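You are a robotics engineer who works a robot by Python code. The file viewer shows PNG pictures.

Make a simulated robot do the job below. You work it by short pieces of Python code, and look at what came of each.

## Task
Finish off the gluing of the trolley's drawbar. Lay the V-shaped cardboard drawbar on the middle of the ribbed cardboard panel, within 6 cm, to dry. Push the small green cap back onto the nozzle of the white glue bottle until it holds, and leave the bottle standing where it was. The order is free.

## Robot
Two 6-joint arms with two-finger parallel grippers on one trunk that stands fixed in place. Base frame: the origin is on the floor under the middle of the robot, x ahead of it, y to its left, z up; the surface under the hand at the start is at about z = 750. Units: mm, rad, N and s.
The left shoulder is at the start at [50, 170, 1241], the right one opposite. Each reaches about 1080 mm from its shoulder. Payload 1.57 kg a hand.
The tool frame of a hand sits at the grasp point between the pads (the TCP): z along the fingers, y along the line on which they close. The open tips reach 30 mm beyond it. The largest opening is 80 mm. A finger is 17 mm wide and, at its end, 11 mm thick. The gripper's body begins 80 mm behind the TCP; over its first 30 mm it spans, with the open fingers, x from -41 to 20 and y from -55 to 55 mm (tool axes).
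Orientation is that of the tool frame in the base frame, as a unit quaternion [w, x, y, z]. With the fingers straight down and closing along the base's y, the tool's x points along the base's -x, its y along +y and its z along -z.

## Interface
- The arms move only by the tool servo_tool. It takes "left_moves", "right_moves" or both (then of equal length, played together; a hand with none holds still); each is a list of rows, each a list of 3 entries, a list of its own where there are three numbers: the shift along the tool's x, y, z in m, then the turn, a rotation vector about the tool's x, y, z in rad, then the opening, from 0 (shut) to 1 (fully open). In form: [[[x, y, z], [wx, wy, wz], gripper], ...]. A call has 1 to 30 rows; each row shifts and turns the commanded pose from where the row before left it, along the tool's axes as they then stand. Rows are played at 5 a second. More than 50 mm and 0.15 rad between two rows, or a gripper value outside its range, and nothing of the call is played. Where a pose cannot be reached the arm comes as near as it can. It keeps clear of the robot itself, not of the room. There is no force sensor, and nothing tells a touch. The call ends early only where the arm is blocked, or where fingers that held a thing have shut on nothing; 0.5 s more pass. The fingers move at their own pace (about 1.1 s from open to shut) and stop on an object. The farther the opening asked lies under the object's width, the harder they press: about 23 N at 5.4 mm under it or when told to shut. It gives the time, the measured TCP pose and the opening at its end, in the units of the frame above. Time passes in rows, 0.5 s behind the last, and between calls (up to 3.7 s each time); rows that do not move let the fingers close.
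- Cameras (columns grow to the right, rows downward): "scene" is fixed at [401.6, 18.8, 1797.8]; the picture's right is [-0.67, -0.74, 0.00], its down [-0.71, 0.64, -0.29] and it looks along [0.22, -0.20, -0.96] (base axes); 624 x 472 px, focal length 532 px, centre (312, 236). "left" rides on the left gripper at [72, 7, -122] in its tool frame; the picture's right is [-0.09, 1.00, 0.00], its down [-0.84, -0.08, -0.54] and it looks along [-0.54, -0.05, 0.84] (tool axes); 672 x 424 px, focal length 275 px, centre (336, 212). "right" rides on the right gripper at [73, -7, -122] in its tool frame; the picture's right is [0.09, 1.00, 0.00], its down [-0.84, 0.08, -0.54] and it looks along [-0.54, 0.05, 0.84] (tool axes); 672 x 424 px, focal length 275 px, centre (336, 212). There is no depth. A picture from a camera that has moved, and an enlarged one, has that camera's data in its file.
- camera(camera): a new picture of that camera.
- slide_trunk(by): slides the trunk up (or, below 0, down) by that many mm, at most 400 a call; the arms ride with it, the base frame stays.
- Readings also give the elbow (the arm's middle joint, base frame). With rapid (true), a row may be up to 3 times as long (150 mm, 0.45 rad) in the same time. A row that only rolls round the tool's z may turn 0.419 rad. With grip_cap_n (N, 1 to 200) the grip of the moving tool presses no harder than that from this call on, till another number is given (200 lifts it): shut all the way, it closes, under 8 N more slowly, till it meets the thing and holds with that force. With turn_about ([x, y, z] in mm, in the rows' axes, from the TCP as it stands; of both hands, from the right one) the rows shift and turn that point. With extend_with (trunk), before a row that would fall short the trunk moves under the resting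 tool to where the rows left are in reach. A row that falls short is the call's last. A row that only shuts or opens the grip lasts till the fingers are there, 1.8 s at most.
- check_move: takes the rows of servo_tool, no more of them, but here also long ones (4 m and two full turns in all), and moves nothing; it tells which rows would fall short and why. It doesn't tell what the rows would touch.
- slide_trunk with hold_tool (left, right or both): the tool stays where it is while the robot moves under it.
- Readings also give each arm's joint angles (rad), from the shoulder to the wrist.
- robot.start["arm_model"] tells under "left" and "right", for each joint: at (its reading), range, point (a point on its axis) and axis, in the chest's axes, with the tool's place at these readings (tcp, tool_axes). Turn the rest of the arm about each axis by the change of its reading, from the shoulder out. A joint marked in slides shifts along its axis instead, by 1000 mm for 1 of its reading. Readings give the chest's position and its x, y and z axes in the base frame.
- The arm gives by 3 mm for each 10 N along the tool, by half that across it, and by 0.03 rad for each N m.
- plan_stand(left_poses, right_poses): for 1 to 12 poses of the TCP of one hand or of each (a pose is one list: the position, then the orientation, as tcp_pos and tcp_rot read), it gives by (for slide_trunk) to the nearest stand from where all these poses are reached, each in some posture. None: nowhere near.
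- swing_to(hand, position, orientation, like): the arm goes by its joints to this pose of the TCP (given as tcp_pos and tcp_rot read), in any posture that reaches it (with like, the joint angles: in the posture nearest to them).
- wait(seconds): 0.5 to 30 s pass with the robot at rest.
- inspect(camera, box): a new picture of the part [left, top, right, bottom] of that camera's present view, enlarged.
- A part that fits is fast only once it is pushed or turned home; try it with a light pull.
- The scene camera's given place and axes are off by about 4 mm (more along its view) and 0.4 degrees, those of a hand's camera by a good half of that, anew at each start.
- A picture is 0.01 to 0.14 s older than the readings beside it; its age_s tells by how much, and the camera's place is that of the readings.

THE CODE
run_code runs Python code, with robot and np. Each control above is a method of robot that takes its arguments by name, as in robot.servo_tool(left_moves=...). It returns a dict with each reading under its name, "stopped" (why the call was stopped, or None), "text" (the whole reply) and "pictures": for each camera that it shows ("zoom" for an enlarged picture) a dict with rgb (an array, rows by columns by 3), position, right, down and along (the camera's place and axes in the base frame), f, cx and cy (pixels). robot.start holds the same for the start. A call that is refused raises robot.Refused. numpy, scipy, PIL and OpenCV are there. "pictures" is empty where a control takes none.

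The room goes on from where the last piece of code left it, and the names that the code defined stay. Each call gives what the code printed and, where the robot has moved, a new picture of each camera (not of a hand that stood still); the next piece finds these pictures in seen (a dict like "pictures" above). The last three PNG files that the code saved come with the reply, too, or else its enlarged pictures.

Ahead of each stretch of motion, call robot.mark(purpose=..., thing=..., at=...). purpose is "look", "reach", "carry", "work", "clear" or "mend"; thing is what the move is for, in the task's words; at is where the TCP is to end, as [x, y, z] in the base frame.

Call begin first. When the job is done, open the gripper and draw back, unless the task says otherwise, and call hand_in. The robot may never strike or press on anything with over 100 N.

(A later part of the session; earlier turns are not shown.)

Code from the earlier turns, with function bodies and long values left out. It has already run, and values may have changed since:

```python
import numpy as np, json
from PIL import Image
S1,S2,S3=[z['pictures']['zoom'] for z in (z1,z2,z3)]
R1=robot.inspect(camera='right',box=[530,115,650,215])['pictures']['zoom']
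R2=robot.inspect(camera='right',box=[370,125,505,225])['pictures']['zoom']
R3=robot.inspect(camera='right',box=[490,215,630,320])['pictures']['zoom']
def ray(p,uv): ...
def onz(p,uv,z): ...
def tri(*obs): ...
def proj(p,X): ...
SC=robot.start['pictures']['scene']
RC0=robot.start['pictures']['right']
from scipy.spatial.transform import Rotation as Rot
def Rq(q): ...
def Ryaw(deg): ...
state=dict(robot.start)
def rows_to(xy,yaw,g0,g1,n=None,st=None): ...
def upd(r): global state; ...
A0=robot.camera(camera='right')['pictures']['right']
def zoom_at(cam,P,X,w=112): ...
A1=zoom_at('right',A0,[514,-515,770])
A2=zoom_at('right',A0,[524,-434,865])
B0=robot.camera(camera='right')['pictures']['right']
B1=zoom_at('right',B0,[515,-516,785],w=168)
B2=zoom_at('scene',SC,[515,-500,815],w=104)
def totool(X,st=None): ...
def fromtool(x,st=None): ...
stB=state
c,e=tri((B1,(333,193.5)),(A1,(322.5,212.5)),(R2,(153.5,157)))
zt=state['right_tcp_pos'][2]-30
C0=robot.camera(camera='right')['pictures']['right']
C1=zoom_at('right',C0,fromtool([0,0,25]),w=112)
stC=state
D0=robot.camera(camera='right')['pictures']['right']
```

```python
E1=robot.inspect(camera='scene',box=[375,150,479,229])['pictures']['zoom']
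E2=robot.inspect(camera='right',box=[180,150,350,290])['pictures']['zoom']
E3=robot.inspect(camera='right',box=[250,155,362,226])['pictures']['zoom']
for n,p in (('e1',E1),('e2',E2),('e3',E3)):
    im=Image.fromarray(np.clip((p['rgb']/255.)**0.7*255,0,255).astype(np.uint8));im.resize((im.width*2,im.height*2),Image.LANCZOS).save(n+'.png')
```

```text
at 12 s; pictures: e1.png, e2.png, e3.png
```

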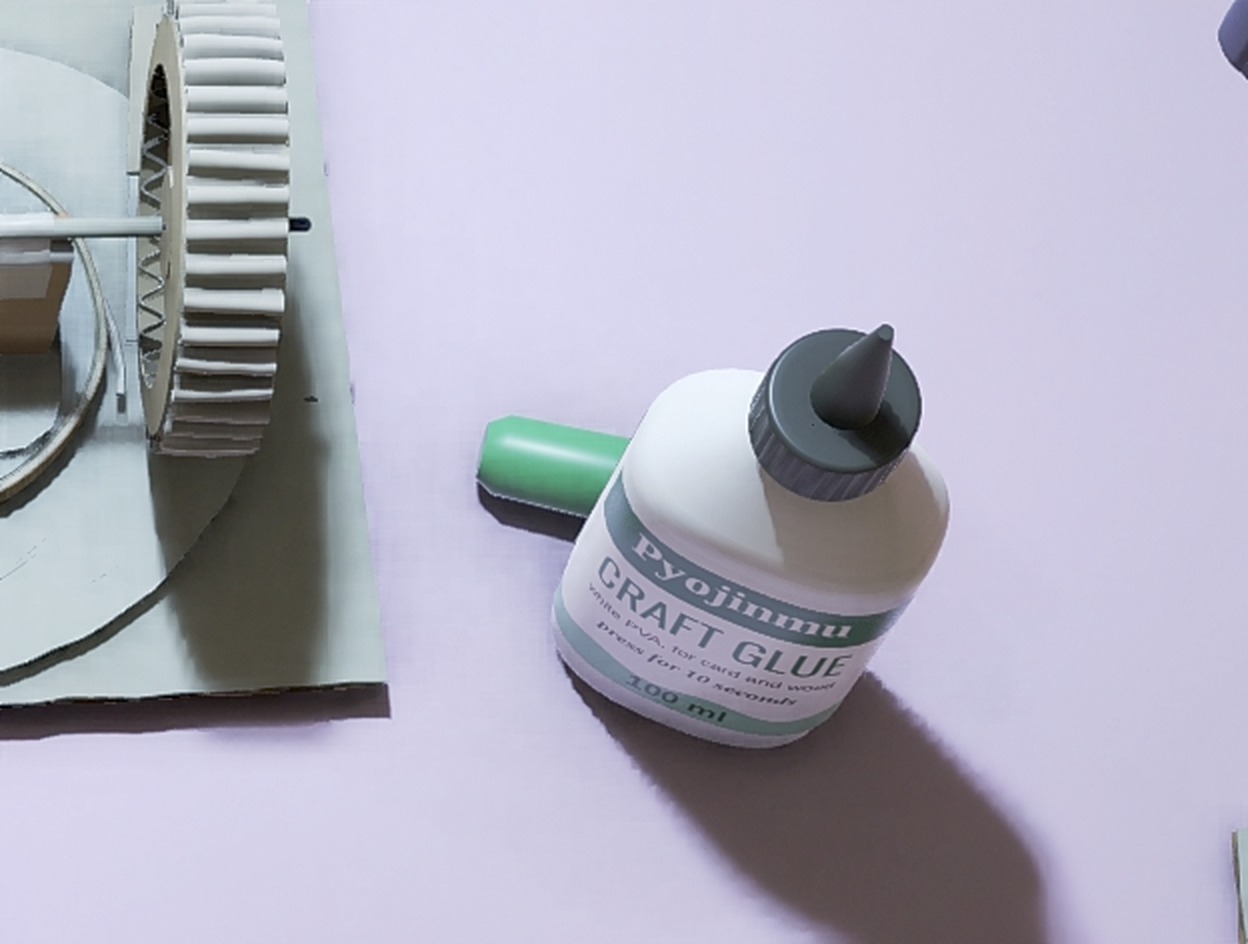

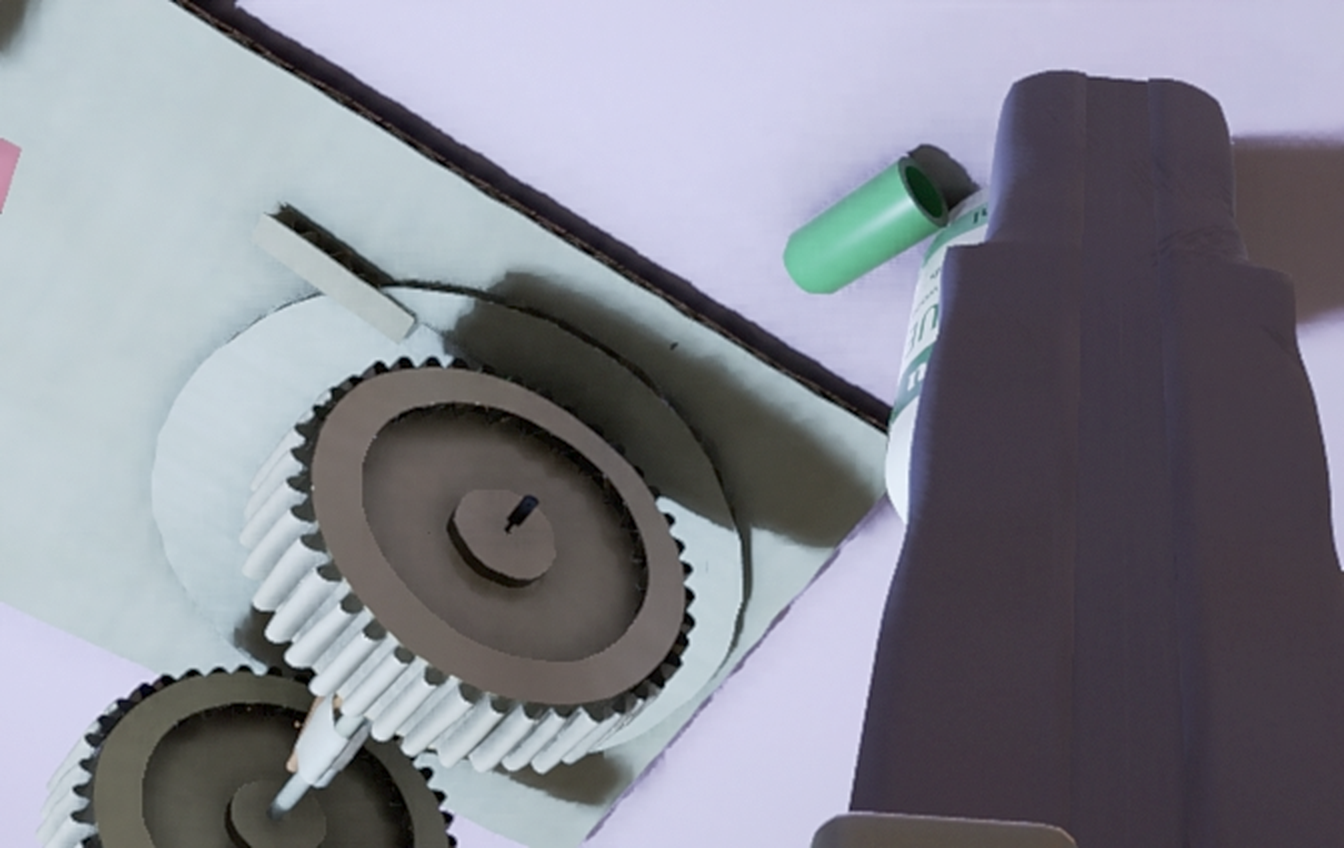

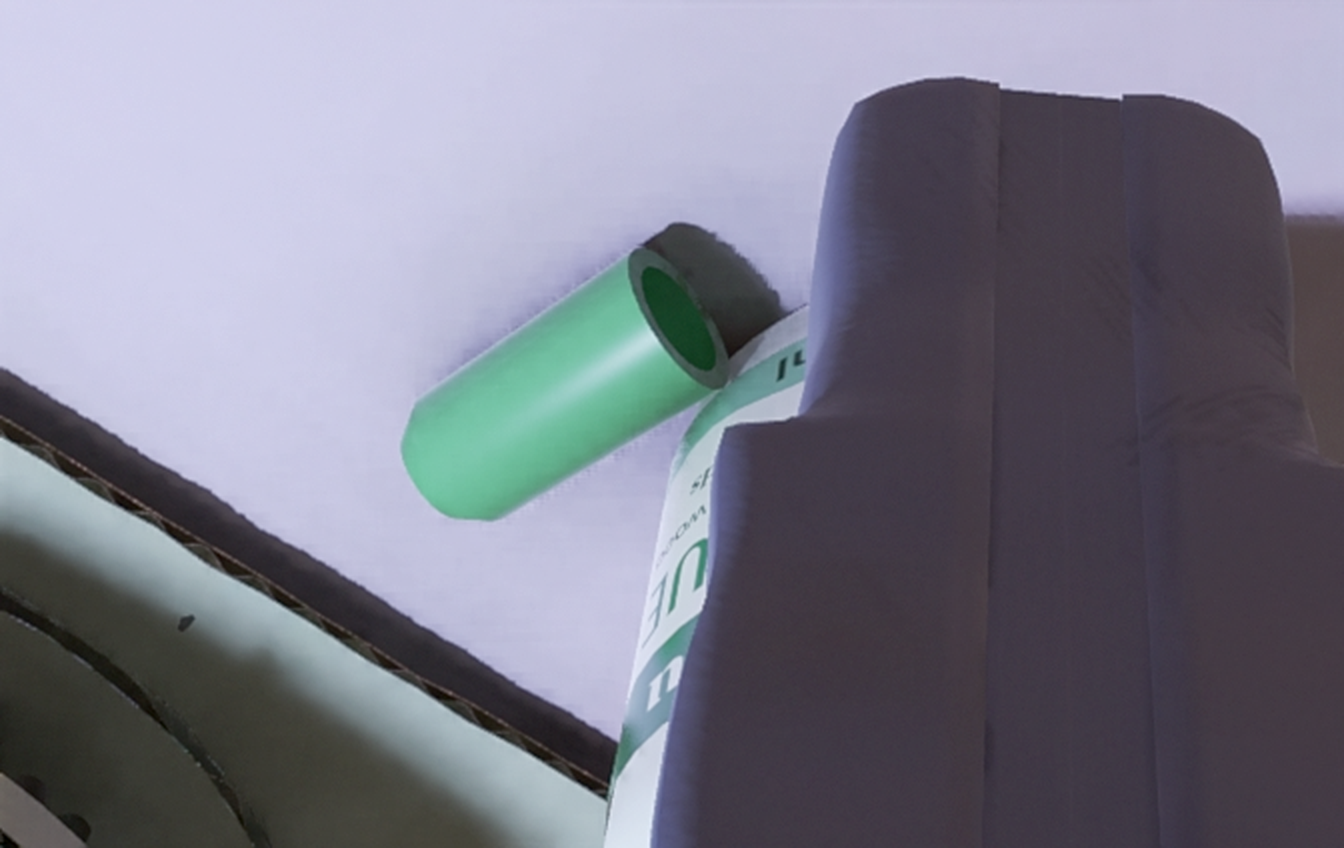

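```python
h=lambda u,v:(u/2,v/2)
for z in (755,757.5):
    a=onz(E3,h(678,319),z);b=onz(E3,h(436,470),z);print(z,a,b,np.linalg.norm(a-b),np.degrees(np.arctan2(*(b-a)[1::-1])))
    print(' dia',np.linalg.norm(onz(E3,h(637,250),z)-onz(E3,h(719,388),z)),'inner',np.linalg.norm(onz(E3,h(648,267),z)-onz(E3,h(708,371),z)))
    print(' scene closed end',onz(E1,h(482,453),z))
print('closed end',tri((E3,h(436,470)),(E1,h(482,453))))
print('axle end',tri((E2,h(532,500)),(E1,h(311,224))))
print('speck',tri((E2,h(674,346)),(E1,h(311,399))))
print('tip now',tri((E1,h(884,329)),(A2,(315,268))), onz(E1,h(884,329),886),onz(S2,(274,112),886))
print('edge',onz(E2,h(170,0),755),onz(E2,h(885,435),755))
ax,_=tri((E2,h(512,527)),(E1,h(283,226)));print('hub',ax)
```

```text
755 [ 548.7 -447.2  755. ] [ 573.6 -431.   755. ] 29.732778064263194 32.96112180676853
 dia 16.27108572839072 inner 12.188136147151763
 scene closed end [ 570.3 -429.2  755. ]
757.5 [ 548.4 -448.4  757.5] [ 573.1 -432.4  757.5] 29.470491736949636 32.96112180676867
 dia 16.127551097759145 inner 12.08061906751921
 scene closed end [ 569.8 -428.1  757.5]
closed end (array([ 572.3, -430.1,  753.3]), [1.7, 1.7])
axle end (array([ 612.1, -415.4,  807.8]), [1.7, 1.7])
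speck (array([ 599.1, -414.2,  755.7]), [1.4, 1.4])
tip now (array([ 524.3, -434.1,  885.3]), [2.7, 2.7]) [ 521.5 -433.8  886. ] [ 521.2 -433.9  886. ]
edge [ 678.7 -486.5  755. ] [ 560.5 -391.5  755. ]
hub [ 615.3 -411.   809.7]
at 12 s; pictures: none, as the robot has not moved
```

```python
import cv2
def topview(p,x0=250,x1=950,y0=-850,y1=50,s=1.5,z=750):
    xs=np.arange(x0,x1,1/s);ys=np.arange(y1,y0,-1/s);X,Y=np.meshgrid(xs,ys)
    V=np.stack([X,Y,np.full_like(X,z)],-1)-p['position'];d=V@p['along'];d=np.where(d>1,d,1e-6)
    u=p['cx']+p['f']*(V@p['right'])/d-0.5;v=p['cy']+p['f']*(V@p['down'])/d-0.5
    return cv2.remap(p['rgb'],u.astype(np.float32),v.astype(np.float32),cv2.INTER_CUBIC)
views=[SC,RC0,A0,B0,C0,D0]
tv=[topview(p,250,800,-750,-250,1.0) for p in views]
Image.fromarray(np.vstack([np.hstack(tv[:3]),np.hstack(tv[3:])])).save('tv.png')
Lp=robot.camera(camera='left')['pictures']['left']
for uv in [(0,10),(200,130),(330,203),(430,268)]: print('edge by left cam',onz(Lp,uv,745))
st0=robot.start
for p,uv,st in [(R2,(205,187),st0),(B1,(490,212),stB),(C1,(451,109),stC),(B1,(208,187),stB),(C1,(273,92),stC)]:
    print(st['right_width'],np.round(totool(onz(p,uv,st['right_tcp_pos'][2]-30),st),2), totool(p['position'],st))
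```

```text
edge by left cam [ 674.4 -111.7  745. ]
edge by left cam [791.3  23.9 745. ]
edge by left cam [894.8 153.3 745. ]
edge by left cam [1019.1  288.3  745. ]
80.0 [ 9.2 41.2 30. ] [  71.9   -6.4 -120.4]
40.0 [ 9.3 21.7 30.1] [  72.4   -7.1 -121.6]
15.9 [ 9.8 10.6 30. ] [  71.9   -5.7 -120.4]
40.0 [  9.5 -20.   29.9] [  72.4   -7.1 -121.6]
15.9 [10.  -6.9 30. ] [  71.9   -5.7 -120.4]
at 12 s; pictures: tv.png
```

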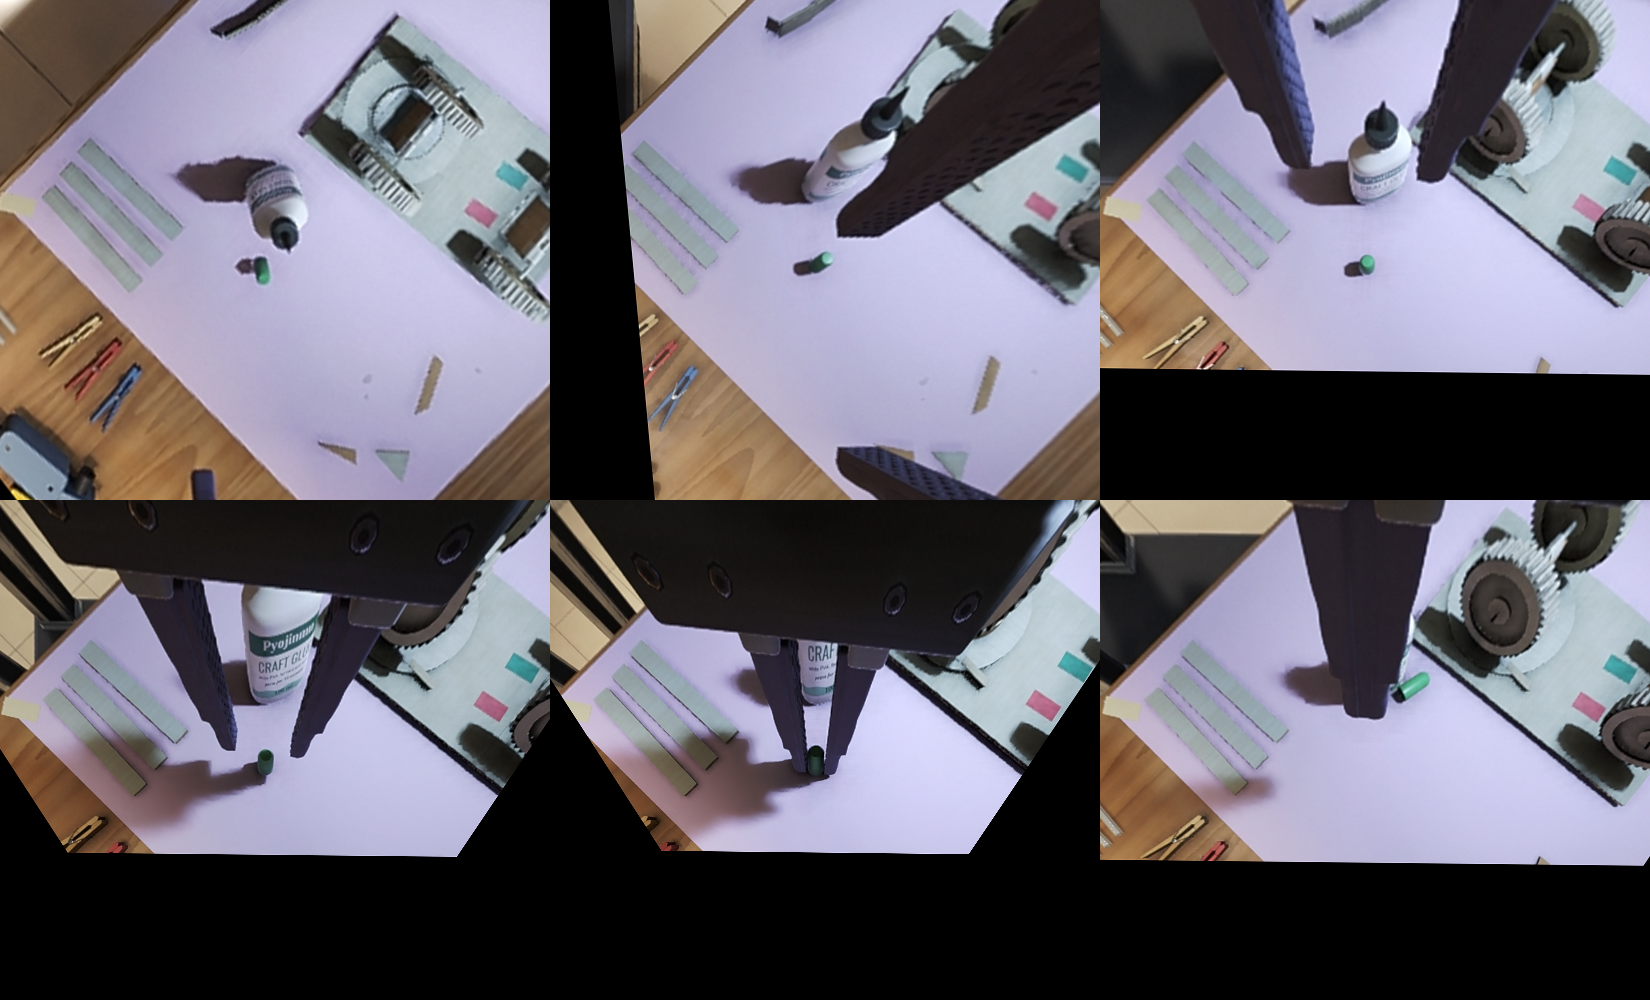

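```python
from scipy.optimize import least_squares
for uv in [(75,0),(330,183)]: print('edge by left cam',onz(Lp,uv,745))
def patch(p,c,r,z,s=4):
    im=topview(p,c[0]-r,c[0]+r,c[1]-r,c[1]+r,s,z).astype(np.float32)
    ch=(im[...,1]-im[...,2])/(im.sum(-1)+20); ch2=(im[...,0]-im[...,1])/(im.sum(-1)+20)
    return cv2.GaussianBlur(np.dstack([ch,ch2]),(0,0),4)
feats={'s1a':((339,-397),14,751,[0,1,2,3,4,5]),'s2a':((320,-421),14,751,[0,1,2,3,4,5]),'s3a':((301,-444),14,751,[0,2,3,4,5]),
's1b':((432,-484),14,751,[0,1,2,3,4,5]),'s2b':((412,-511),14,751,[0,1,2,3,5]),'s3b':((392,-538),14,751,[0,1,2,3,4]),
'tape':((283,-461),13,750,[0,2,3,5]),'pink':((738,-456),18,758,[0,1,2,3,4,5]),'teal':((769,-419),16,758,[0,1,2,3,4,5]),
'scrap':((685,-635),32,751,[0,1]),'peg':((325,-585),18,757,[0,2,5])}
obs=[]
for n,(c,rr,z,vs) in feats.items():
    ref=2 if 2 in vs else 1
    T=patch(views[ref],c,rr,z);out=[]
    for v in vs:
        I=patch(views[v],c,rr+10,z);m=cv2.matchTemplate(I,T,cv2.TM_CCOEFF_NORMED);_,sc,_,loc=cv2.minMaxLoc(m)
        d=np.array([loc[0]/4-10,-(loc[1]/4-10)]);out.append((v,d.tolist(),round(sc,2)))
        if sc>0.8: obs.append((n,v,views[v],proj(views[v],[c[0]+d[0],c[1]+d[1],z]),0.5))
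    print(n,out)
man=[('cap',0,S2,(386,112)),('cap',1,R2,(153.5,157)),('cap',2,A1,(322.5,212.5)),('cap',3,B1,(333,193.5)),
('tip',0,S2,(274,112)),('tip',1,R2,(531,382)),('tip',2,A2,(315,268)),('col',0,S2,(252,149)),('col',1,R2,(487,330)),('col',2,A2,(319.5,196)),
('ring',0,S1,(91,128)),('ring',1,R1,(246,387)),('Aj',0,S1,(357,151)),('Aj',1,R1,(207,231)),('Bj',0,S1,(249,322)),('Bj',1,R1,(415,200)),
('drop',0,S3,(99,341)),('drop',1,R3,(440,310)),('axle',5,E2,h(532,500)),('axle',0,E1,h(311,224)),('speck',5,E2,h(674,346)),('speck',0,E1,h(311,399))]
obs+=[(n,v,p,np.array(uv,float),1.5) for n,v,p,uv in man]
def corr(p,m,e=None):
    M=np.array([p['right'],p['down'],p['along']]).T
    q=dict(p);pos=p['position']+M@m[:3];M2=M@Rot.from_rotvec(m[3:]).as_matrix()
    if e is not None: pos=pos+e[:3];M2=Rot.from_rotvec(e[3:]).as_matrix()@M2
    q.update(position=pos,right=M2[:,0],down=M2[:,1],along=M2[:,2]);return q
def BA(obs):
    names=sorted({o[0] for o in obs if sum(k[0]==o[0] for k in obs)>1});ob=[o for o in obs if o[0] in names];nv=max(o[1] for o in ob)
    X0=np.array([tri(*[(o[2],o[3]) for o in ob if o[0]==n])[0] for n in names])
    sg=np.r_[3,3,5,[.005]*3,[1.5]*3,[.003]*3,np.tile([.5]*3+[.001]*3,nv)];k=len(sg)
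    def f(x):
        a=x[:k]*sg;X=X0+x[k:].reshape(-1,3);res=[x[:k]]
        for n,v,p,uv,s in ob:
            q=corr(p,a[:6]) if v==0 else corr(p,a[6:12],a[6+6*v:12+6*v])
            res.append((proj(q,X[names.index(n)])-uv)/s)
        return np.concatenate(res)
    so=least_squares(f,np.zeros(k+X0.size),loss='soft_l1',f_scale=2)
    sd=np.sqrt(np.diag(np.linalg.inv(so.jac.T@so.jac)))[k:].reshape(-1,3)
    a=so.x[:k]*sg;X=X0+so.x[k:].reshape(-1,3)
    print('rms',np.sqrt(np.mean(so.fun[k:]**2)),'scene',a[:3],a[3:6]*1000,'hand',a[6:9],a[9:12]*1000)
    for n,x,s in zip(names,X,sd): print(n,x,s)
    return a,dict(zip(names,X))
cal,PT=BA(obs)
```

```text
edge by left cam [673.8 -42.7 745. ]
edge by left cam [867.1 156.2 745. ]
s1a [(0, [-5.25, 2.75], 0.99), (1, [-0.25, 0.5], 0.99), (2, [0.0, -0.0], 1.0), (3, [-2.5, 0.25], 0.99), (4, [-1.5, -0.25], 0.98), (5, [-1.5, 0.75], 0.99)]
s2a [(0, [-5.25, 3.0], 0.99), (1, [4.0, -3.75], 0.5), (2, [0.0, -0.0], 1.0), (3, [-2.75, 0.5], 0.99), (4, [-2.0, 0.5], 0.99), (5, [-1.25, 0.75], 1.0)]
s3a [(0, [-5.25, 3.5], 0.98), (2, [0.0, -0.0], 1.0), (3, [-2.5, 0.25], 0.99), (4, [-1.75, 0.25], 0.98), (5, [-1.0, 0.75], 0.99)]
s1b [(0, [-6.0, 3.0], 0.99), (1, [-1.0, 1.25], 0.99), (2, [0.0, -0.0], 1.0), (3, [-1.5, -0.25], 0.99), (4, [-1.0, -1.0], 0.67), (5, [-1.0, 0.5], 0.99)]
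s2b [(0, [-6.5, 3.25], 0.98), (1, [-1.0, 1.25], 1.0), (2, [0.0, -0.0], 1.0), (3, [-2.0, -0.5], 0.73), (5, [-1.0, 0.5], 0.99)]
s3b [(0, [-6.0, 3.25], 0.99), (1, [-0.75, 1.5], 0.99), (2, [0.0, -0.0], 1.0), (3, [-1.0, -0.25], 0.98), (4, [-0.25, -0.5], 0.97)]
tape [(0, [-6.25, 4.5], 0.99), (2, [0.0, -0.0], 1.0), (3, [-1.5, -0.25], 0.99), (5, [-0.75, 0.5], 1.0)]
pink [(0, [-6.5, 1.75], 0.99), (1, [-1.0, 1.75], 0.98), (2, [0.0, -0.0], 1.0), (3, [-3.0, -0.25], 0.98), (4, [-3.0, -0.75], 0.99), (5, [-2.0, 0.75], 0.99)]
teal [(0, [-5.75, 1.5], 0.98), (1, [-0.5, 1.75], 0.99), (2, [0.0, -0.0], 1.0), (3, [-2.75, -0.5], 1.0), (4, [-3.0, -1.0], 0.99), (5, [-1.75, 0.5], 1.0)]
scrap [(0, [-6.5, 1.25], 0.99), (1, [0.0, -0.0], 1.0)]
peg [(0, [-6.75, 3.5], 0.54), (2, [0.0, -0.0], 1.0), (5, [-0.75, 0.75], 0.9)]
rms 0.2895932217621304 scene [-1.5 -0.9  1.7] [ 1.9 -0.5 -6.2] hand [-0.4  0.7  0.4] [ 1.6 -1.   0.9]
Aj [ 510.4 -268.   765. ] [1. 1. 2.]
Bj [ 493.  -203.6  765.3] [1.1 1.1 2. ]
axle [ 615.3 -415.5  807.7] [0.9 0.9 1.9]
cap [ 516.3 -516.2  778.3] [0.6 0.6 1.9]
col [ 526.3 -434.1  859.9] [0.7 0.7 1.7]
drop [774.5 -53.  748.5] [1.9 1.9 2.3]
peg [ 323.7 -584.2  755.4] [2.8 0.7 4.8]
pink [ 738.  -455.1  756.5] [1.2 1.1 1.9]
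ring [ 574.1 -211.4  757.1] [1.1 1.2 2. ]
s1a [ 339.  -396.9  751.4] [0.8 0.8 1.8]
s1b [ 431.5 -483.2  750.1] [0.7 0.7 2. ]
s2a [ 320.  -420.6  751.7] [0.9 0.8 1.9]
s2b [ 411.3 -510.2  750. ] [0.7 0.7 2.1]
s3a [ 301.  -443.4  751.5] [1.  0.8 1.9]
s3b [ 391.5 -537.3  749.9] [0.7 0.6 1.9]
scrap [ 686.  -635.9  749.1] [1.7 1.3 2.9]
speck [ 602.3 -414.5  755.8] [0.9 0.9 2.1]
tape [ 282.1 -459.9  748.8] [1.1 0.8 2. ]
teal [ 769.4 -418.1  756.5] [1.3 1.2 1.9]
tip [ 526.4 -434.1  886.9] [0.7 0.7 1.7]
at 12 s; pictures: none, as the robot has not moved
```

```python
cs=lambda p:corr(p,cal[:6])
def ch(p,v=None): return corr(p,cal[6:12],None if v is None else cal[6+6*v:12+6*v])
zc=756.5
Po=onz(ch(E3,5),h(678,319),zc);Pc=onz(ch(E3,5),h(436,470),zc);print(Po,Pc,onz(cs(E1),h(482,453),zc))
e1=onz(ch(E3,5),h(425,395),zc)-onz(ch(E3,5),h(632,252),zc);e2=onz(ch(E3,5),h(497,517),zc)-onz(ch(E3,5),h(715,392),zc)
print([np.degrees(np.arctan2(e[1],e[0])) for e in (e1,e2,Pc-Po)])
cb=PT['tip'][:2]
sil=[(cs(E1),h(578,542)),(cs(E1),h(620,457)),(cs(E1),h(925,575)),(cs(E1),h(850,690)),(ch(R2,1),(330,224)),(ch(R2,1),(375,298)),(ch(R2,1),(402,119)),(ch(R2,1),(460,178)),(ch(A2,2),(208,80)),(ch(A2,2),(443,60)),(ch(E2,5),h(905,330))]
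sup=[]
for p,uv in sil:
    o,d=ray(p,uv);n=np.array([d[1],-d[0]]);n/=np.linalg.norm(n);s=(o[:2]-cb)@n
    if s<0:n,s=-n,-s
    sup.append((np.arctan2(n[1],n[0]),s));print(round(np.degrees(sup[-1][0])%360,1),round(s,1))
def supf(x,t):
    a,b,r,ph=x;return (a-r)*abs(np.cos(t-ph))+(b-r)*abs(np.sin(t-ph))+r
so=least_squares(lambda x:[supf(x,t)-s for t,s in sup]+[(x[2]-13)/4,(x[3]-0.43)*10,(x[1]-16)/3],[27,16,13,0.43]);print(so.x[:3],np.degrees(so.x[3]),so.fun)
ua=np.array([np.cos(np.radians(33)),np.sin(np.radians(33))]);ub=np.array([-ua[1],ua[0]])
ab=lambda X:np.array([(X[:2]-Po[:2])@ua,(X[:2]-Po[:2])@ub])
print('bottle',ab(cb),'end a',ab(cb)[0]+supf(so.x,np.radians(33)),'side b',ab(cb)[1]-supf(so.x,np.radians(123)))
# wheel outer face
nw=np.array([0.627,0.779,0]);hub=tri((ch(E2,5),h(512,527)),(cs(E1),h(283,226)))[0]
for uv in [(690,560),(540,708),(400,645),(305,470),(430,360),(620,445)]:
    o,d=ray(ch(E2,5),h(*uv));X=o+d*((hub+2*nw-o)@nw)/(d@nw);print(X,ab(X),round(np.linalg.norm(X-hub),1))
```

```text
[ 549.4 -448.1  756.5] [ 574.2 -432.1  756.5] [ 575.3 -429.5  756.5]
[np.float64(35.03989018488041), np.float64(31.172857310036825), np.float64(32.86953907166734)]
18.3 25.7
18.4 26.4
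191.9 26.4
191.9 27.1
315.0 17.8
314.6 19.4
144.9 22.4
144.9 22.3
346.6 25.0
185.8 26.3
346.8 24.3
[26.1 14.8 11.6] 25.701493415567843 [ 0.6 -0.   0.  -0.7  1.6 -0.1 -0.9 -0.8 -0.1 -0.   0.6 -0.3  0.2 -0.4]
bottle [-11.7  24.3] end a 14.696338072049585 side b 7.616458461735991
[ 594.5 -389.4  792.2] [69.9 24.7] 36.7
[ 607.  -399.4  841.9] [74.9  9.5] 36.2
[ 625.5 -414.3  843.2] [ 82.3 -13. ] 34.5
[ 645.6 -430.4  818.9] [ 90.3 -37.5] 34.7
[ 640.  -425.9  778.3] [ 88.1 -30.7] 40.8
[ 610.4 -402.1  772.2] [76.2  5.4] 39.2
at 12 s; pictures: none, as the robot has not moved
```

```python
LW=220.0
def Rtool(yaw,lean):
    # lean>0: fingers point toward the tool's +x (camera side)
    return Ryaw(yaw)*Rot.from_rotvec([0,np.radians(lean),0])
def rows_path(fn,n,g0,g1,st=None):
    st=st or state
    p0=np.array(st['right_tcp_pos'],float);R0=Rq(st['right_tcp_rot']);wz=p0[2]-LW*R0.apply([0,0,1])[2]
    rows=[];pp=p0;Rp=R0
    for i in range(1,n+1):
        s=(1-np.cos(np.pi*i/n))/2
        xy,R=fn(s,p0,R0);p=np.array([xy[0],xy[1],wz+LW*R.apply([0,0,1])[2]])
        rows.append([(Rp.inv().apply(p-pp)/1000).tolist(),(Rp.inv()*R).as_rotvec().tolist(),float(g0+(g1-g0)*s)]);pp=p;Rp=R
    return rows
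def rows_pose(xy,R1_,g0,g1,n=None):
    p0=np.array(state['right_tcp_pos'],float);R0=Rq(state['right_tcp_rot'])
    rv=np.zeros(3) if R1_ is None else (R0.inv()*R1_).as_rotvec();xy=np.array(xy[:2],float)
    if n is None: n=int(max(2,np.ceil(1.58*np.linalg.norm(xy-p0[:2])/40),np.ceil(1.58*np.linalg.norm(rv)/0.145)))
    return rows_path(lambda s,p0,R0:(p0[:2]+(xy-p0[:2])*s,R0*Rot.from_rotvec(rv*s)),n,g0,g1)
Rg=Rtool(33,4);print(np.round(Rg.as_matrix(),3).tolist())
tipxy=Po[:2]+29*ua;tcpxy=tipxy-30*Rg.apply([0,0,1])[:2];print(tcpxy)
rows=rows_pose(tcpxy,Rg,0.1,27/80)
ck=robot.check_move(right_moves=rows)['text'];print(ck)
if 'every row' in ck:
    robot.mark(purpose='mend',thing='small green cap',at=[float(tcpxy[0]),float(tcpxy[1]),782])
    r=upd(robot.servo_tool(right_moves=rows))
    F0=robot.camera(camera='right')['pictures']['right'];stF=state
    F1=zoom_at('right',F0,[555,-435,765],w=140)
    F2=zoom_at('scene',SC,[560,-435,840],w=104)
```

```text
[[-0.837, -0.545, -0.059], [-0.543, 0.839, -0.038], [0.07, 0.0, -0.998]]
[ 575.5 -431.2]
every row is in reach
time: 14.4
left_tcp_pos: [792.0, 168.9, 917.8]
left_tcp_rot: [0.0, 0.001, 1.0, 0.001]
left_width: 80.0
left_joint angles: [0.0, 0.0, 0.155, 0.187, 0.0, -1.571, 0.0]
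left_elbow: [691.1, 167.5, 1138.2]
right_tcp_pos: [574.0, -429.5, 919.4]
right_tcp_rot: [-0.034, -0.287, 0.957, -0.01]
right_width: 25.7
right_joint angles: [0.438, 0.0, 0.096, 0.096, -0.059, -1.609, -1.021]
right_elbow: [498.2, -379.0, 1139.6]
right joints allow a turn about the tool's z of: [4.014, -1.92]
trunk travel left (down, up): [-645.0, 325.0]
chest position: [0.6, -0.1, 1140.1]
chest axes: [[1.0, 0.0, -0.0007], [0.0, 1.0, 0.0003], [0.0007, -0.0003, 1.0]]
at 14 s; pictures: scene, right, 048_zoom.png, 049_zoom.png
```

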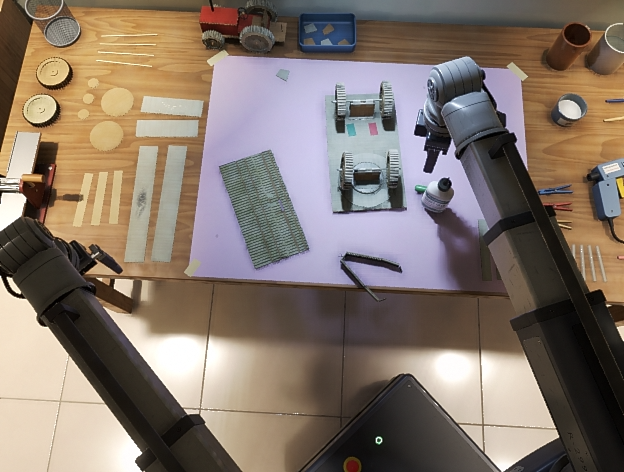

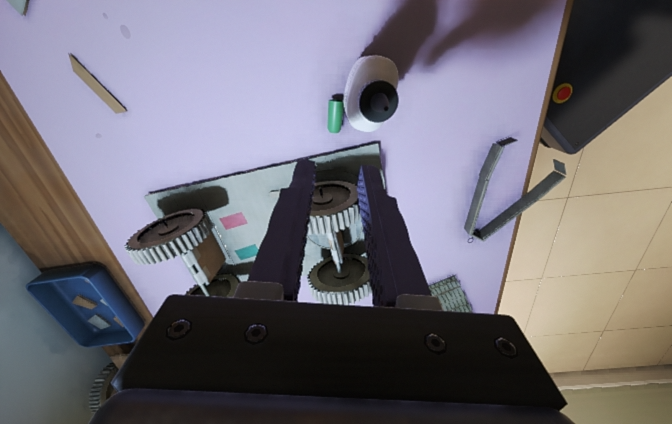

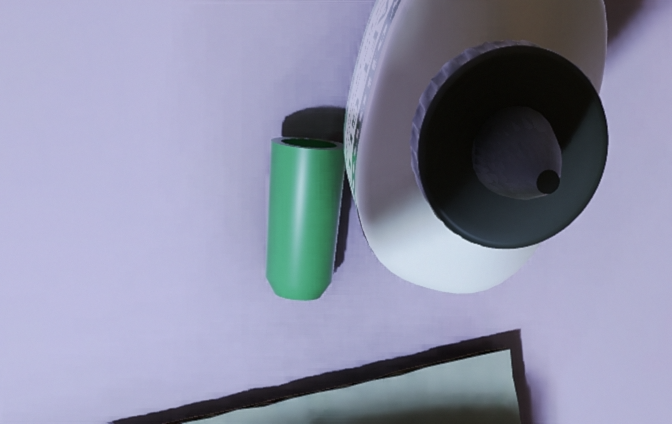

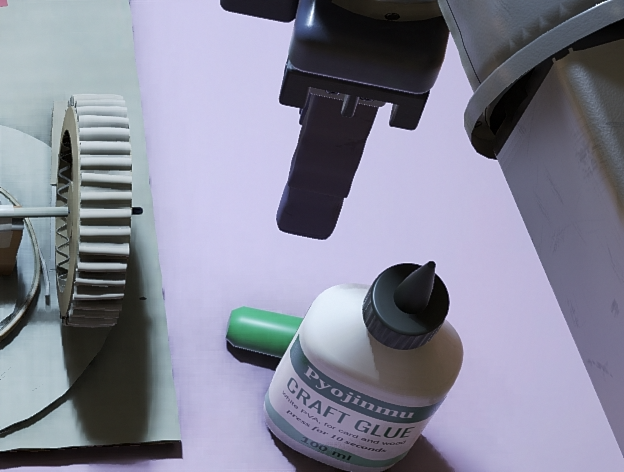

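```python
f1=ch(F1)
Po2=onz(f1,(307,143.5),zc);Pc2=onz(f1,(297.5,295),zc);print(Po2,Pc2,ab(Po2),ab(Pc2),np.degrees(np.arctan2(*(Pc2-Po2)[1::-1])))
print('tip',onz(f1,(548,182),887),'collar',onz(f1,(513,149),860))
for z in (825,835,845): print('bottle end',z,ab(onz(f1,(455,293),z)))
print('tip centre',ab(fromtool([0,0,30])),'corner',ab(fromtool([8.5,13,30])),ab(fromtool([8.5,24,30])),'block',ab(fromtool([-41,0,-80])),'rail',ab(fromtool([20,24,-80])))
for t in [(8.5,24,30),(-8.5,24,30),(8.5,27,-60),(-8.5,27,-60),(20,55,-80),(-20,55,-80),(-41,15,-80)]: print(t,proj(cs(F2),fromtool(t)))
```

```text
[ 550.1 -447.3  756.5] [ 575.2 -429.9  756.5] [1.1 0.3] [31.6  1.2] 34.66777919233638
tip [ 525.1 -433.6  887. ] collar [ 524.9 -433.8  860. ]
bottle end 825 [13.7 25.4]
bottle end 835 [11.6 24. ]
bottle end 845 [ 9.5 22.6]
tip centre [28.7  2.2] corner [20.1 15.2] [20.  26.2] block [77.4  2.5] rail [16.3 26.1]
(8.5, 24, 30) [331. 241.]
(-8.5, 24, 30) [276.1 229.8]
(8.5, 27, -60) [375.9 115.2]
(-8.5, 27, -60) [315.7 103.3]
(20, 55, -80) [411.  180.2]
(-20, 55, -80) [265.  150.9]
(-41, 15, -80) [217.8   9.1]
at 14 s; pictures: none, as the robot has not moved
```

```python
robot.mark(purpose='mend',thing='small green cap',at=[572,-432,782])
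r=upd(robot.slide_trunk(by=-122))
G0=robot.camera(camera='right')['pictures']['right'];stG=state
G1=zoom_at('right',G0,[563,-438,760],w=140)
G2=zoom_at('scene',SC,[560,-435,820],w=104)
```

```text
time: 16.4
left_tcp_pos: [793.1, 171.0, 796.9]
left_tcp_rot: [0.0, 0.001, 1.0, 0.001]
left_width: 80.0
left_joint angles: [0.0, 0.0, 0.155, 0.187, -0.002, -1.571, 0.0]
left_elbow: [692.3, 168.9, 1019.1]
right_tcp_pos: [575.5, -430.1, 797.5]
right_tcp_rot: [-0.035, -0.287, 0.957, -0.009]
right_width: 25.7
right_joint angles: [0.436, 0.0, 0.096, 0.096, -0.059, -1.609, -1.021]
right_elbow: [499.7, -378.0, 1015.8]
trunk travel left (down, up): [-523.0, 447.0]
chest position: [0.1, 0.0, 1018.0]
chest axes: [[1.0, 0.0, -0.0006], [0.0, 1.0, 0.0003], [0.0006, -0.0003, 1.0]]
at 16 s; pictures: scene, right, left, 053_zoom.png, 054_zoom.png
```

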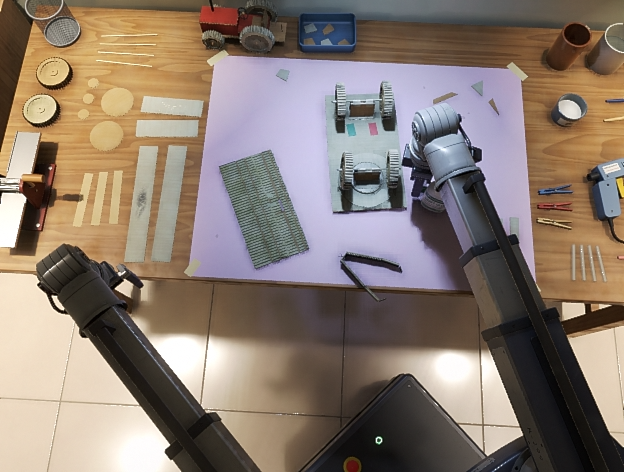

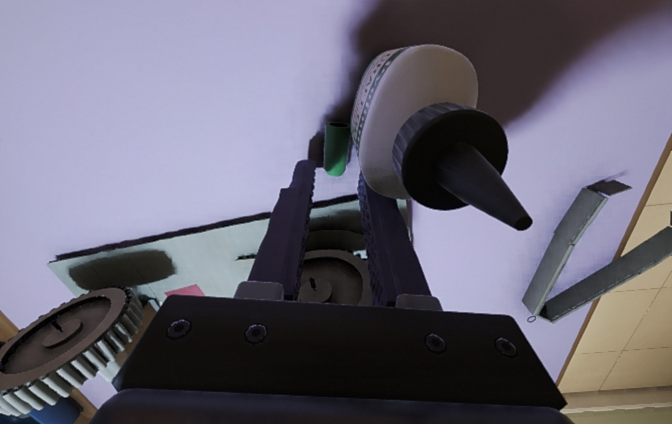

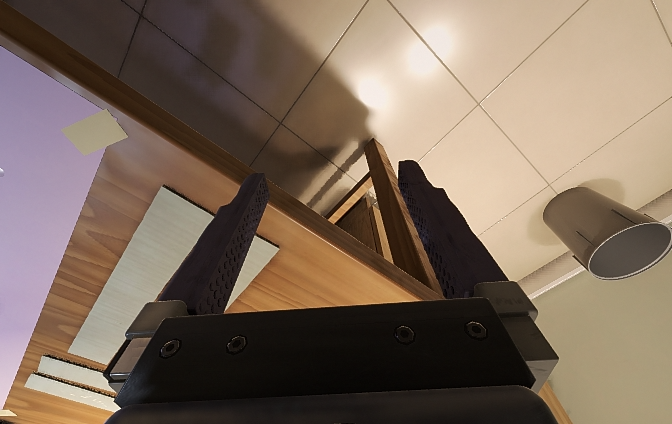

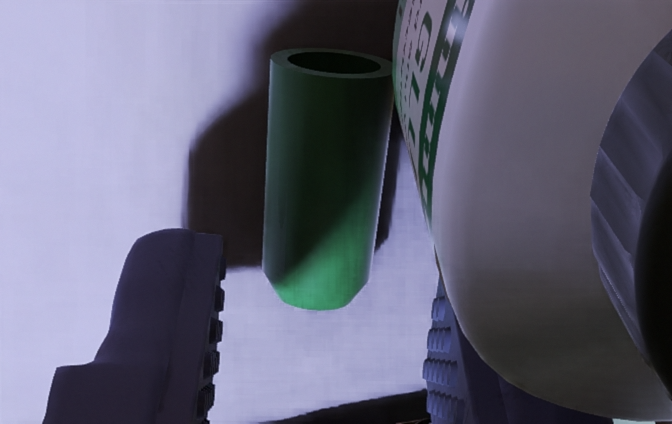

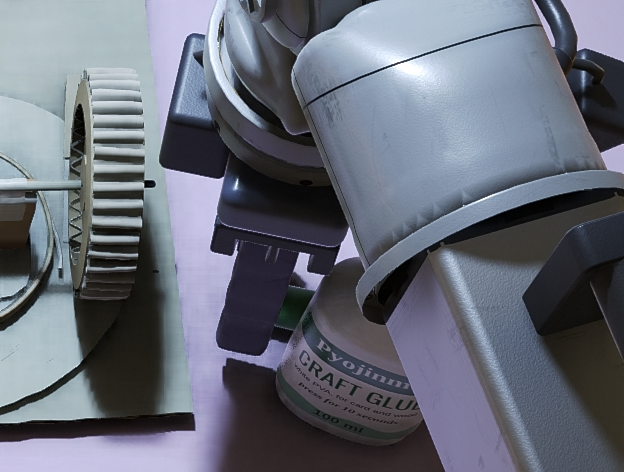

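```python
g1=ch(G1)
a=onz(g1,(331,63),zc);b=onz(g1,(314,301),zc);print(a,b,ab(a),ab(b),totool(a),totool(b),np.degrees(np.arctan2(*(b-a)[1::-1])))
print('open end 3 views',tri((g1,(331,63)),(f1,(307,143.5)),(ch(E3,5),h(678,319))))
print('dia at zc',np.linalg.norm(onz(g1,(270,58),zc)-onz(g1,(392,69),zc)),np.linalg.norm(onz(f1,(272,141),zc)-onz(f1,(343,146),zc)))
t=tri((ch(G0),(523,222)),(f1,(548,182)),(ch(A2,2),(315,268)),(ch(R2,1),(531,382)));print('nozzle',t,totool(t[0]))
print('tip centre',fromtool([0,0,30]),ab(fromtool([0,0,30])),'corner',ab(fromtool([8.5,13,30])))
o,d=ray(g1,(222,235));o=totool(o);d=Rq(state['right_tcp_rot']).inv().apply(d);print('left corner',o+d*(30-o[2])/d[2])
```

```text
[ 550.6 -449.6  756.5] [ 576.1 -432.1  756.5] [ 0.2 -1.9] [31.1 -1. ] [28.5 -2.7 43.2] [-2.3 -2.1 40.9] 34.56780190395323
open end 3 views (array([ 550. , -448.4,  756.8]), [1.4, 1.1, 0.7])
dia at zc 14.956589887309816 14.529593020129573
nozzle (array([ 525.9, -433.7,  885.7]), [1.1, 0.9, 0.8, 0.7]) [ 49.6  24.6 -84.7]
tip centre [ 573.6 -431.2  767.6] [29.6  1. ] corner [21.  13.9]
left corner [ 10.4 -14.3  30. ]
at 16 s; pictures: none, as the robot has not moved
```

```python
robot.mark(purpose='mend',thing='small green cap',at=[573.5,-433.3,782])
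r=upd(robot.slide_trunk(by=-15.5))
d=Rq(state['right_tcp_rot']).inv().apply(np.r_[-3.2*ua-1.6*ub,0])/1000
r=upd(robot.servo_tool(right_moves=[[(d/2).tolist(),[0,0,-0.006],25.7/80],[(d/2).tolist(),[0,0,-0.006],25.7/80],[[0,0,0],[0,0,0],0],[[0,0,0],[0,0,0],0],[[0,0,0],[0,0,0],0]],grip_cap_n=8))
H0=robot.camera(camera='right')['pictures']['right'];stH=state
H1=zoom_at('right',H0,[563,-438,757],w=112)
H2=zoom_at('scene',SC,[560,-435,820],w=104)
```

```text
time: 17.2
left_tcp_pos: [793.3, 169.8, 780.8]
left_tcp_rot: [0.0, 0.001, 1.0, 0.001]
left_width: 80.0
left_joint angles: [0.0, 0.0, 0.155, 0.187, -0.002, -1.571, 0.0]
left_elbow: [693.6, 169.8, 1003.9]
right_tcp_pos: [576.0, -430.8, 782.8]
right_tcp_rot: [-0.035, -0.287, 0.957, -0.009]
right_width: 25.7
right_joint angles: [0.436, 0.0, 0.096, 0.096, -0.059, -1.609, -1.021]
right_elbow: [498.3, -377.0, 1001.0]
trunk travel left (down, up): [-507.0, 463.0]
chest position: [-0.2, 0.1, 1000.8]
chest axes: [[1.0, 0.0, -0.0006], [0.0, 1.0, 0.0003], [0.0006, -0.0003, 1.0]]
time: 19.8
left_tcp_pos: [793.4, 169.9, 780.8]
left_tcp_rot: [0.0, 0.001, 1.0, 0.001]
left_width: 80.0
left_joint angles: [0.0, 0.0, 0.155, 0.187, 0.0, -1.571, 0.0]
left_elbow: [693.6, 169.8, 1003.9]
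right_tcp_pos: [572.5, -433.1, 781.3]
right_tcp_rot: [-0.034, -0.292, 0.956, -0.009]
right_width: 14.8
right_joint angles: [0.443, 0.0, 0.096, 0.096, -0.059, -1.607, -1.035]
right_elbow: [495.4, -379.7, 1007.4]
right joints allow a turn about the tool's z of: [4.014, -1.92]
trunk travel left (down, up): [-507.0, 463.0]
chest position: [-0.1, -0.0, 1000.8]
chest axes: [[1.0, 0.0, -0.0007], [0.0, 1.0, 0.0004], [0.0007, -0.0004, 1.0]]
at 20 s; pictures: scene, right, left, 059_zoom.png, 060_zoom.png
```

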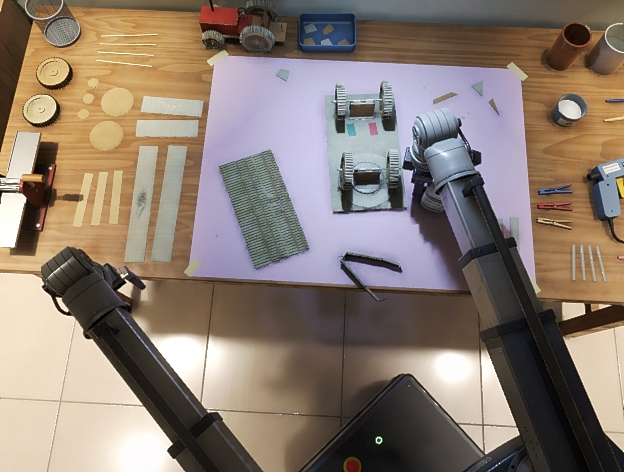

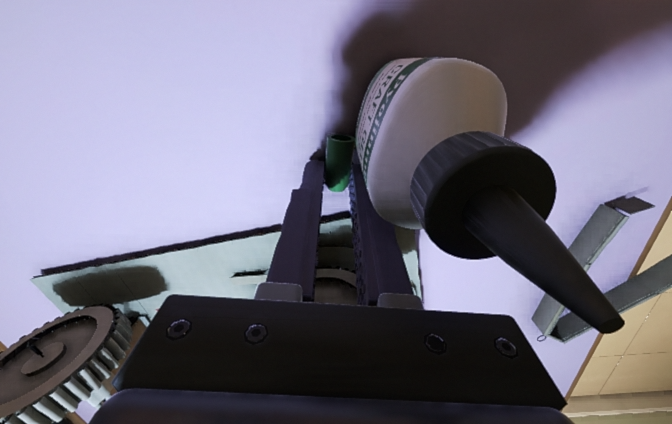

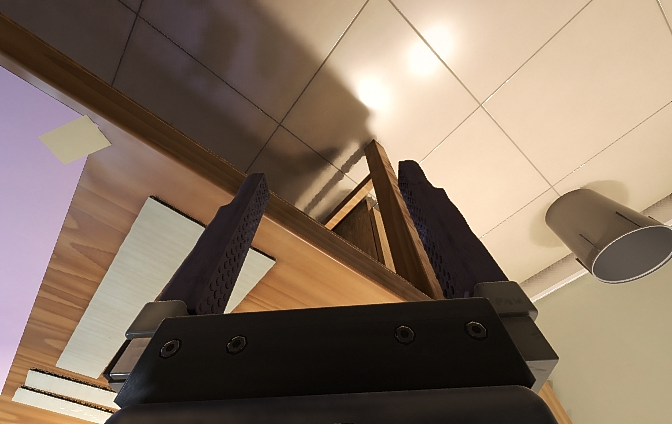

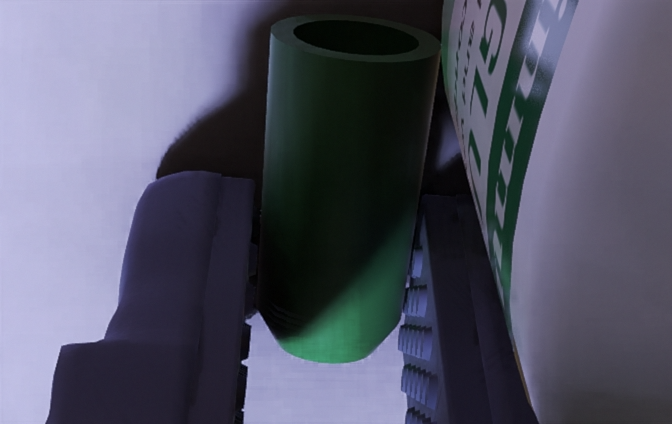

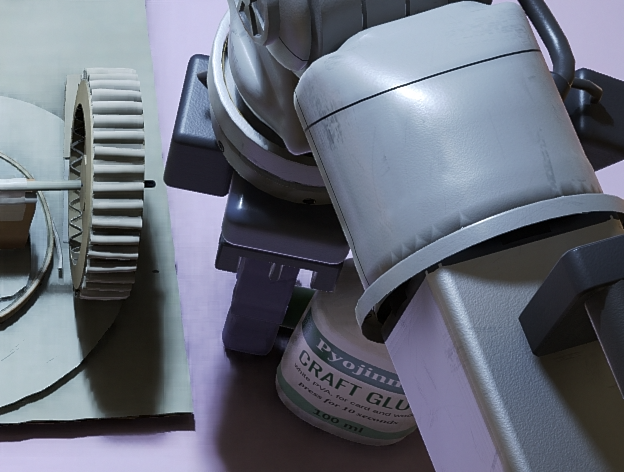

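```python
robot.mark(purpose='mend',thing='small green cap',at=[577,-437,802])
d=Rq(state['right_tcp_rot']).inv().apply(np.r_[2*ua-6*ub,0])/1000
r=upd(robot.servo_tool(right_moves=[[(d/2).tolist(),[0,0,0],0]]*2))
r=upd(robot.slide_trunk(by=20))
box_cap=[282,128,394,199]
I1=robot.inspect(camera='right',box=box_cap)['pictures']['zoom'];stI=state
print(H1['cx'],H1['cy'],I1['cx'],I1['cy'])
```

```text
time: 20.6
left_tcp_pos: [793.4, 169.9, 780.8]
left_tcp_rot: [0.0, 0.001, 1.0, 0.001]
left_width: 80.0
left_joint angles: [0.0, 0.0, 0.155, 0.187, 0.0, -1.571, 0.0]
left_elbow: [693.6, 169.8, 1003.9]
right_tcp_pos: [576.5, -437.7, 780.8]
right_tcp_rot: [-0.034, -0.292, 0.956, -0.009]
right_width: 14.8
right_joint angles: [0.447, 0.0, 0.099, 0.099, -0.059, -1.607, -1.038]
right_elbow: [497.3, -386.2, 1000.1]
right joints allow a turn about the tool's z of: [4.014, -1.92]
trunk travel left (down, up): [-507.0, 463.0]
chest position: [-0.1, -0.0, 1000.8]
chest axes: [[1.0, 0.0, -0.0007], [0.0, 1.0, 0.0004], [0.0007, -0.0004, 1.0]]
time: 21.5
left_tcp_pos: [793.1, 169.7, 801.1]
left_tcp_rot: [0.0, 0.001, 1.0, 0.001]
left_width: 80.0
left_joint angles: [0.0, 0.0, 0.155, 0.187, -0.002, -1.571, 0.0]
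left_elbow: [692.7, 169.6, 1020.5]
right_tcp_pos: [578.3, -437.6, 801.3]
right_tcp_rot: [-0.034, -0.292, 0.956, -0.009]
right_width: 14.8
right_joint angles: [0.447, 0.0, 0.099, 0.099, -0.059, -1.607, -1.038]
right_elbow: [497.4, -382.9, 1022.5]
trunk travel left (down, up): [-527.0, 443.0]
chest position: [1.4, -0.9, 1020.2]
chest axes: [[1.0, 0.0, -0.0007], [0.0, 1.0, 0.0004], [0.0007, -0.0004, 1.0]]
324.0 482.0 324.1 501.6
at 22 s; pictures: scene, right, left, 064_zoom.png
```

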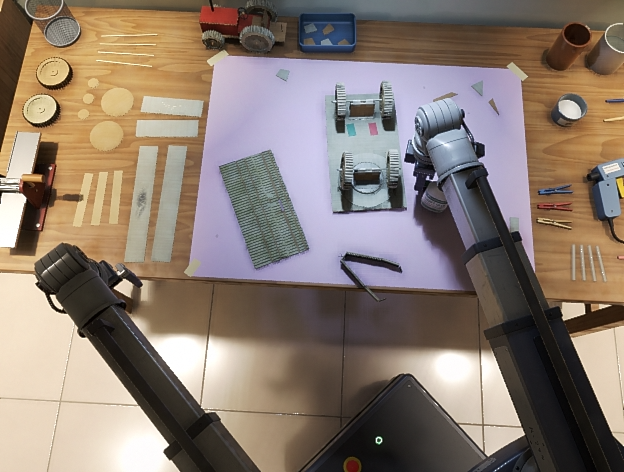

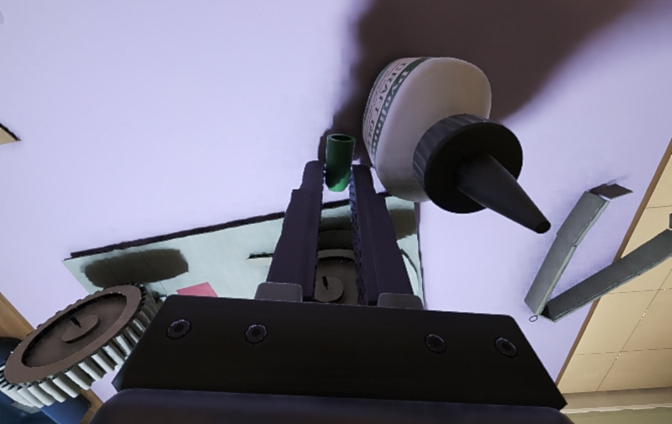

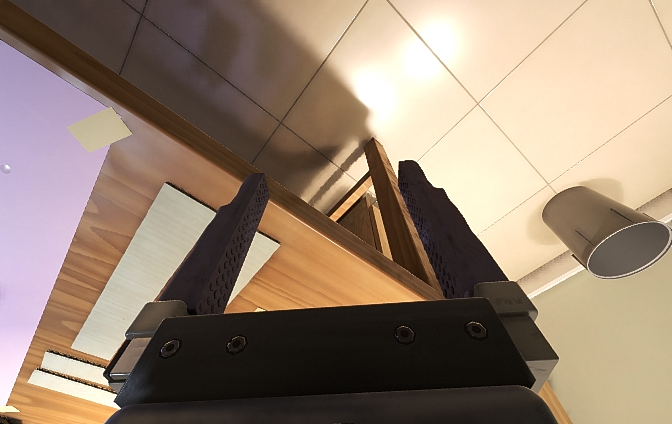

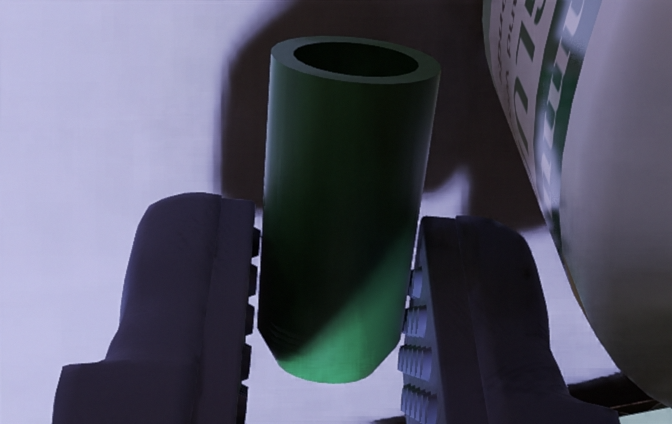

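```python
ims=[robot.inspect(camera='right',box=[321,126,361,151])['pictures']['zoom'] for _ in range(4)]
M1=dict(ims[0]);avg=np.mean([i['rgb'].astype(float) for i in ims],0)
Image.fromarray(np.clip((avg/255.)**0.5*330,0,255).astype(np.uint8)).resize((1344,848),Image.LANCZOS).save('m1.png')
print(M1['f'],M1['cx'],M1['cy'])
```

```text
4401.1 256.0 1388.0
at 22 s; pictures: m1.png
```

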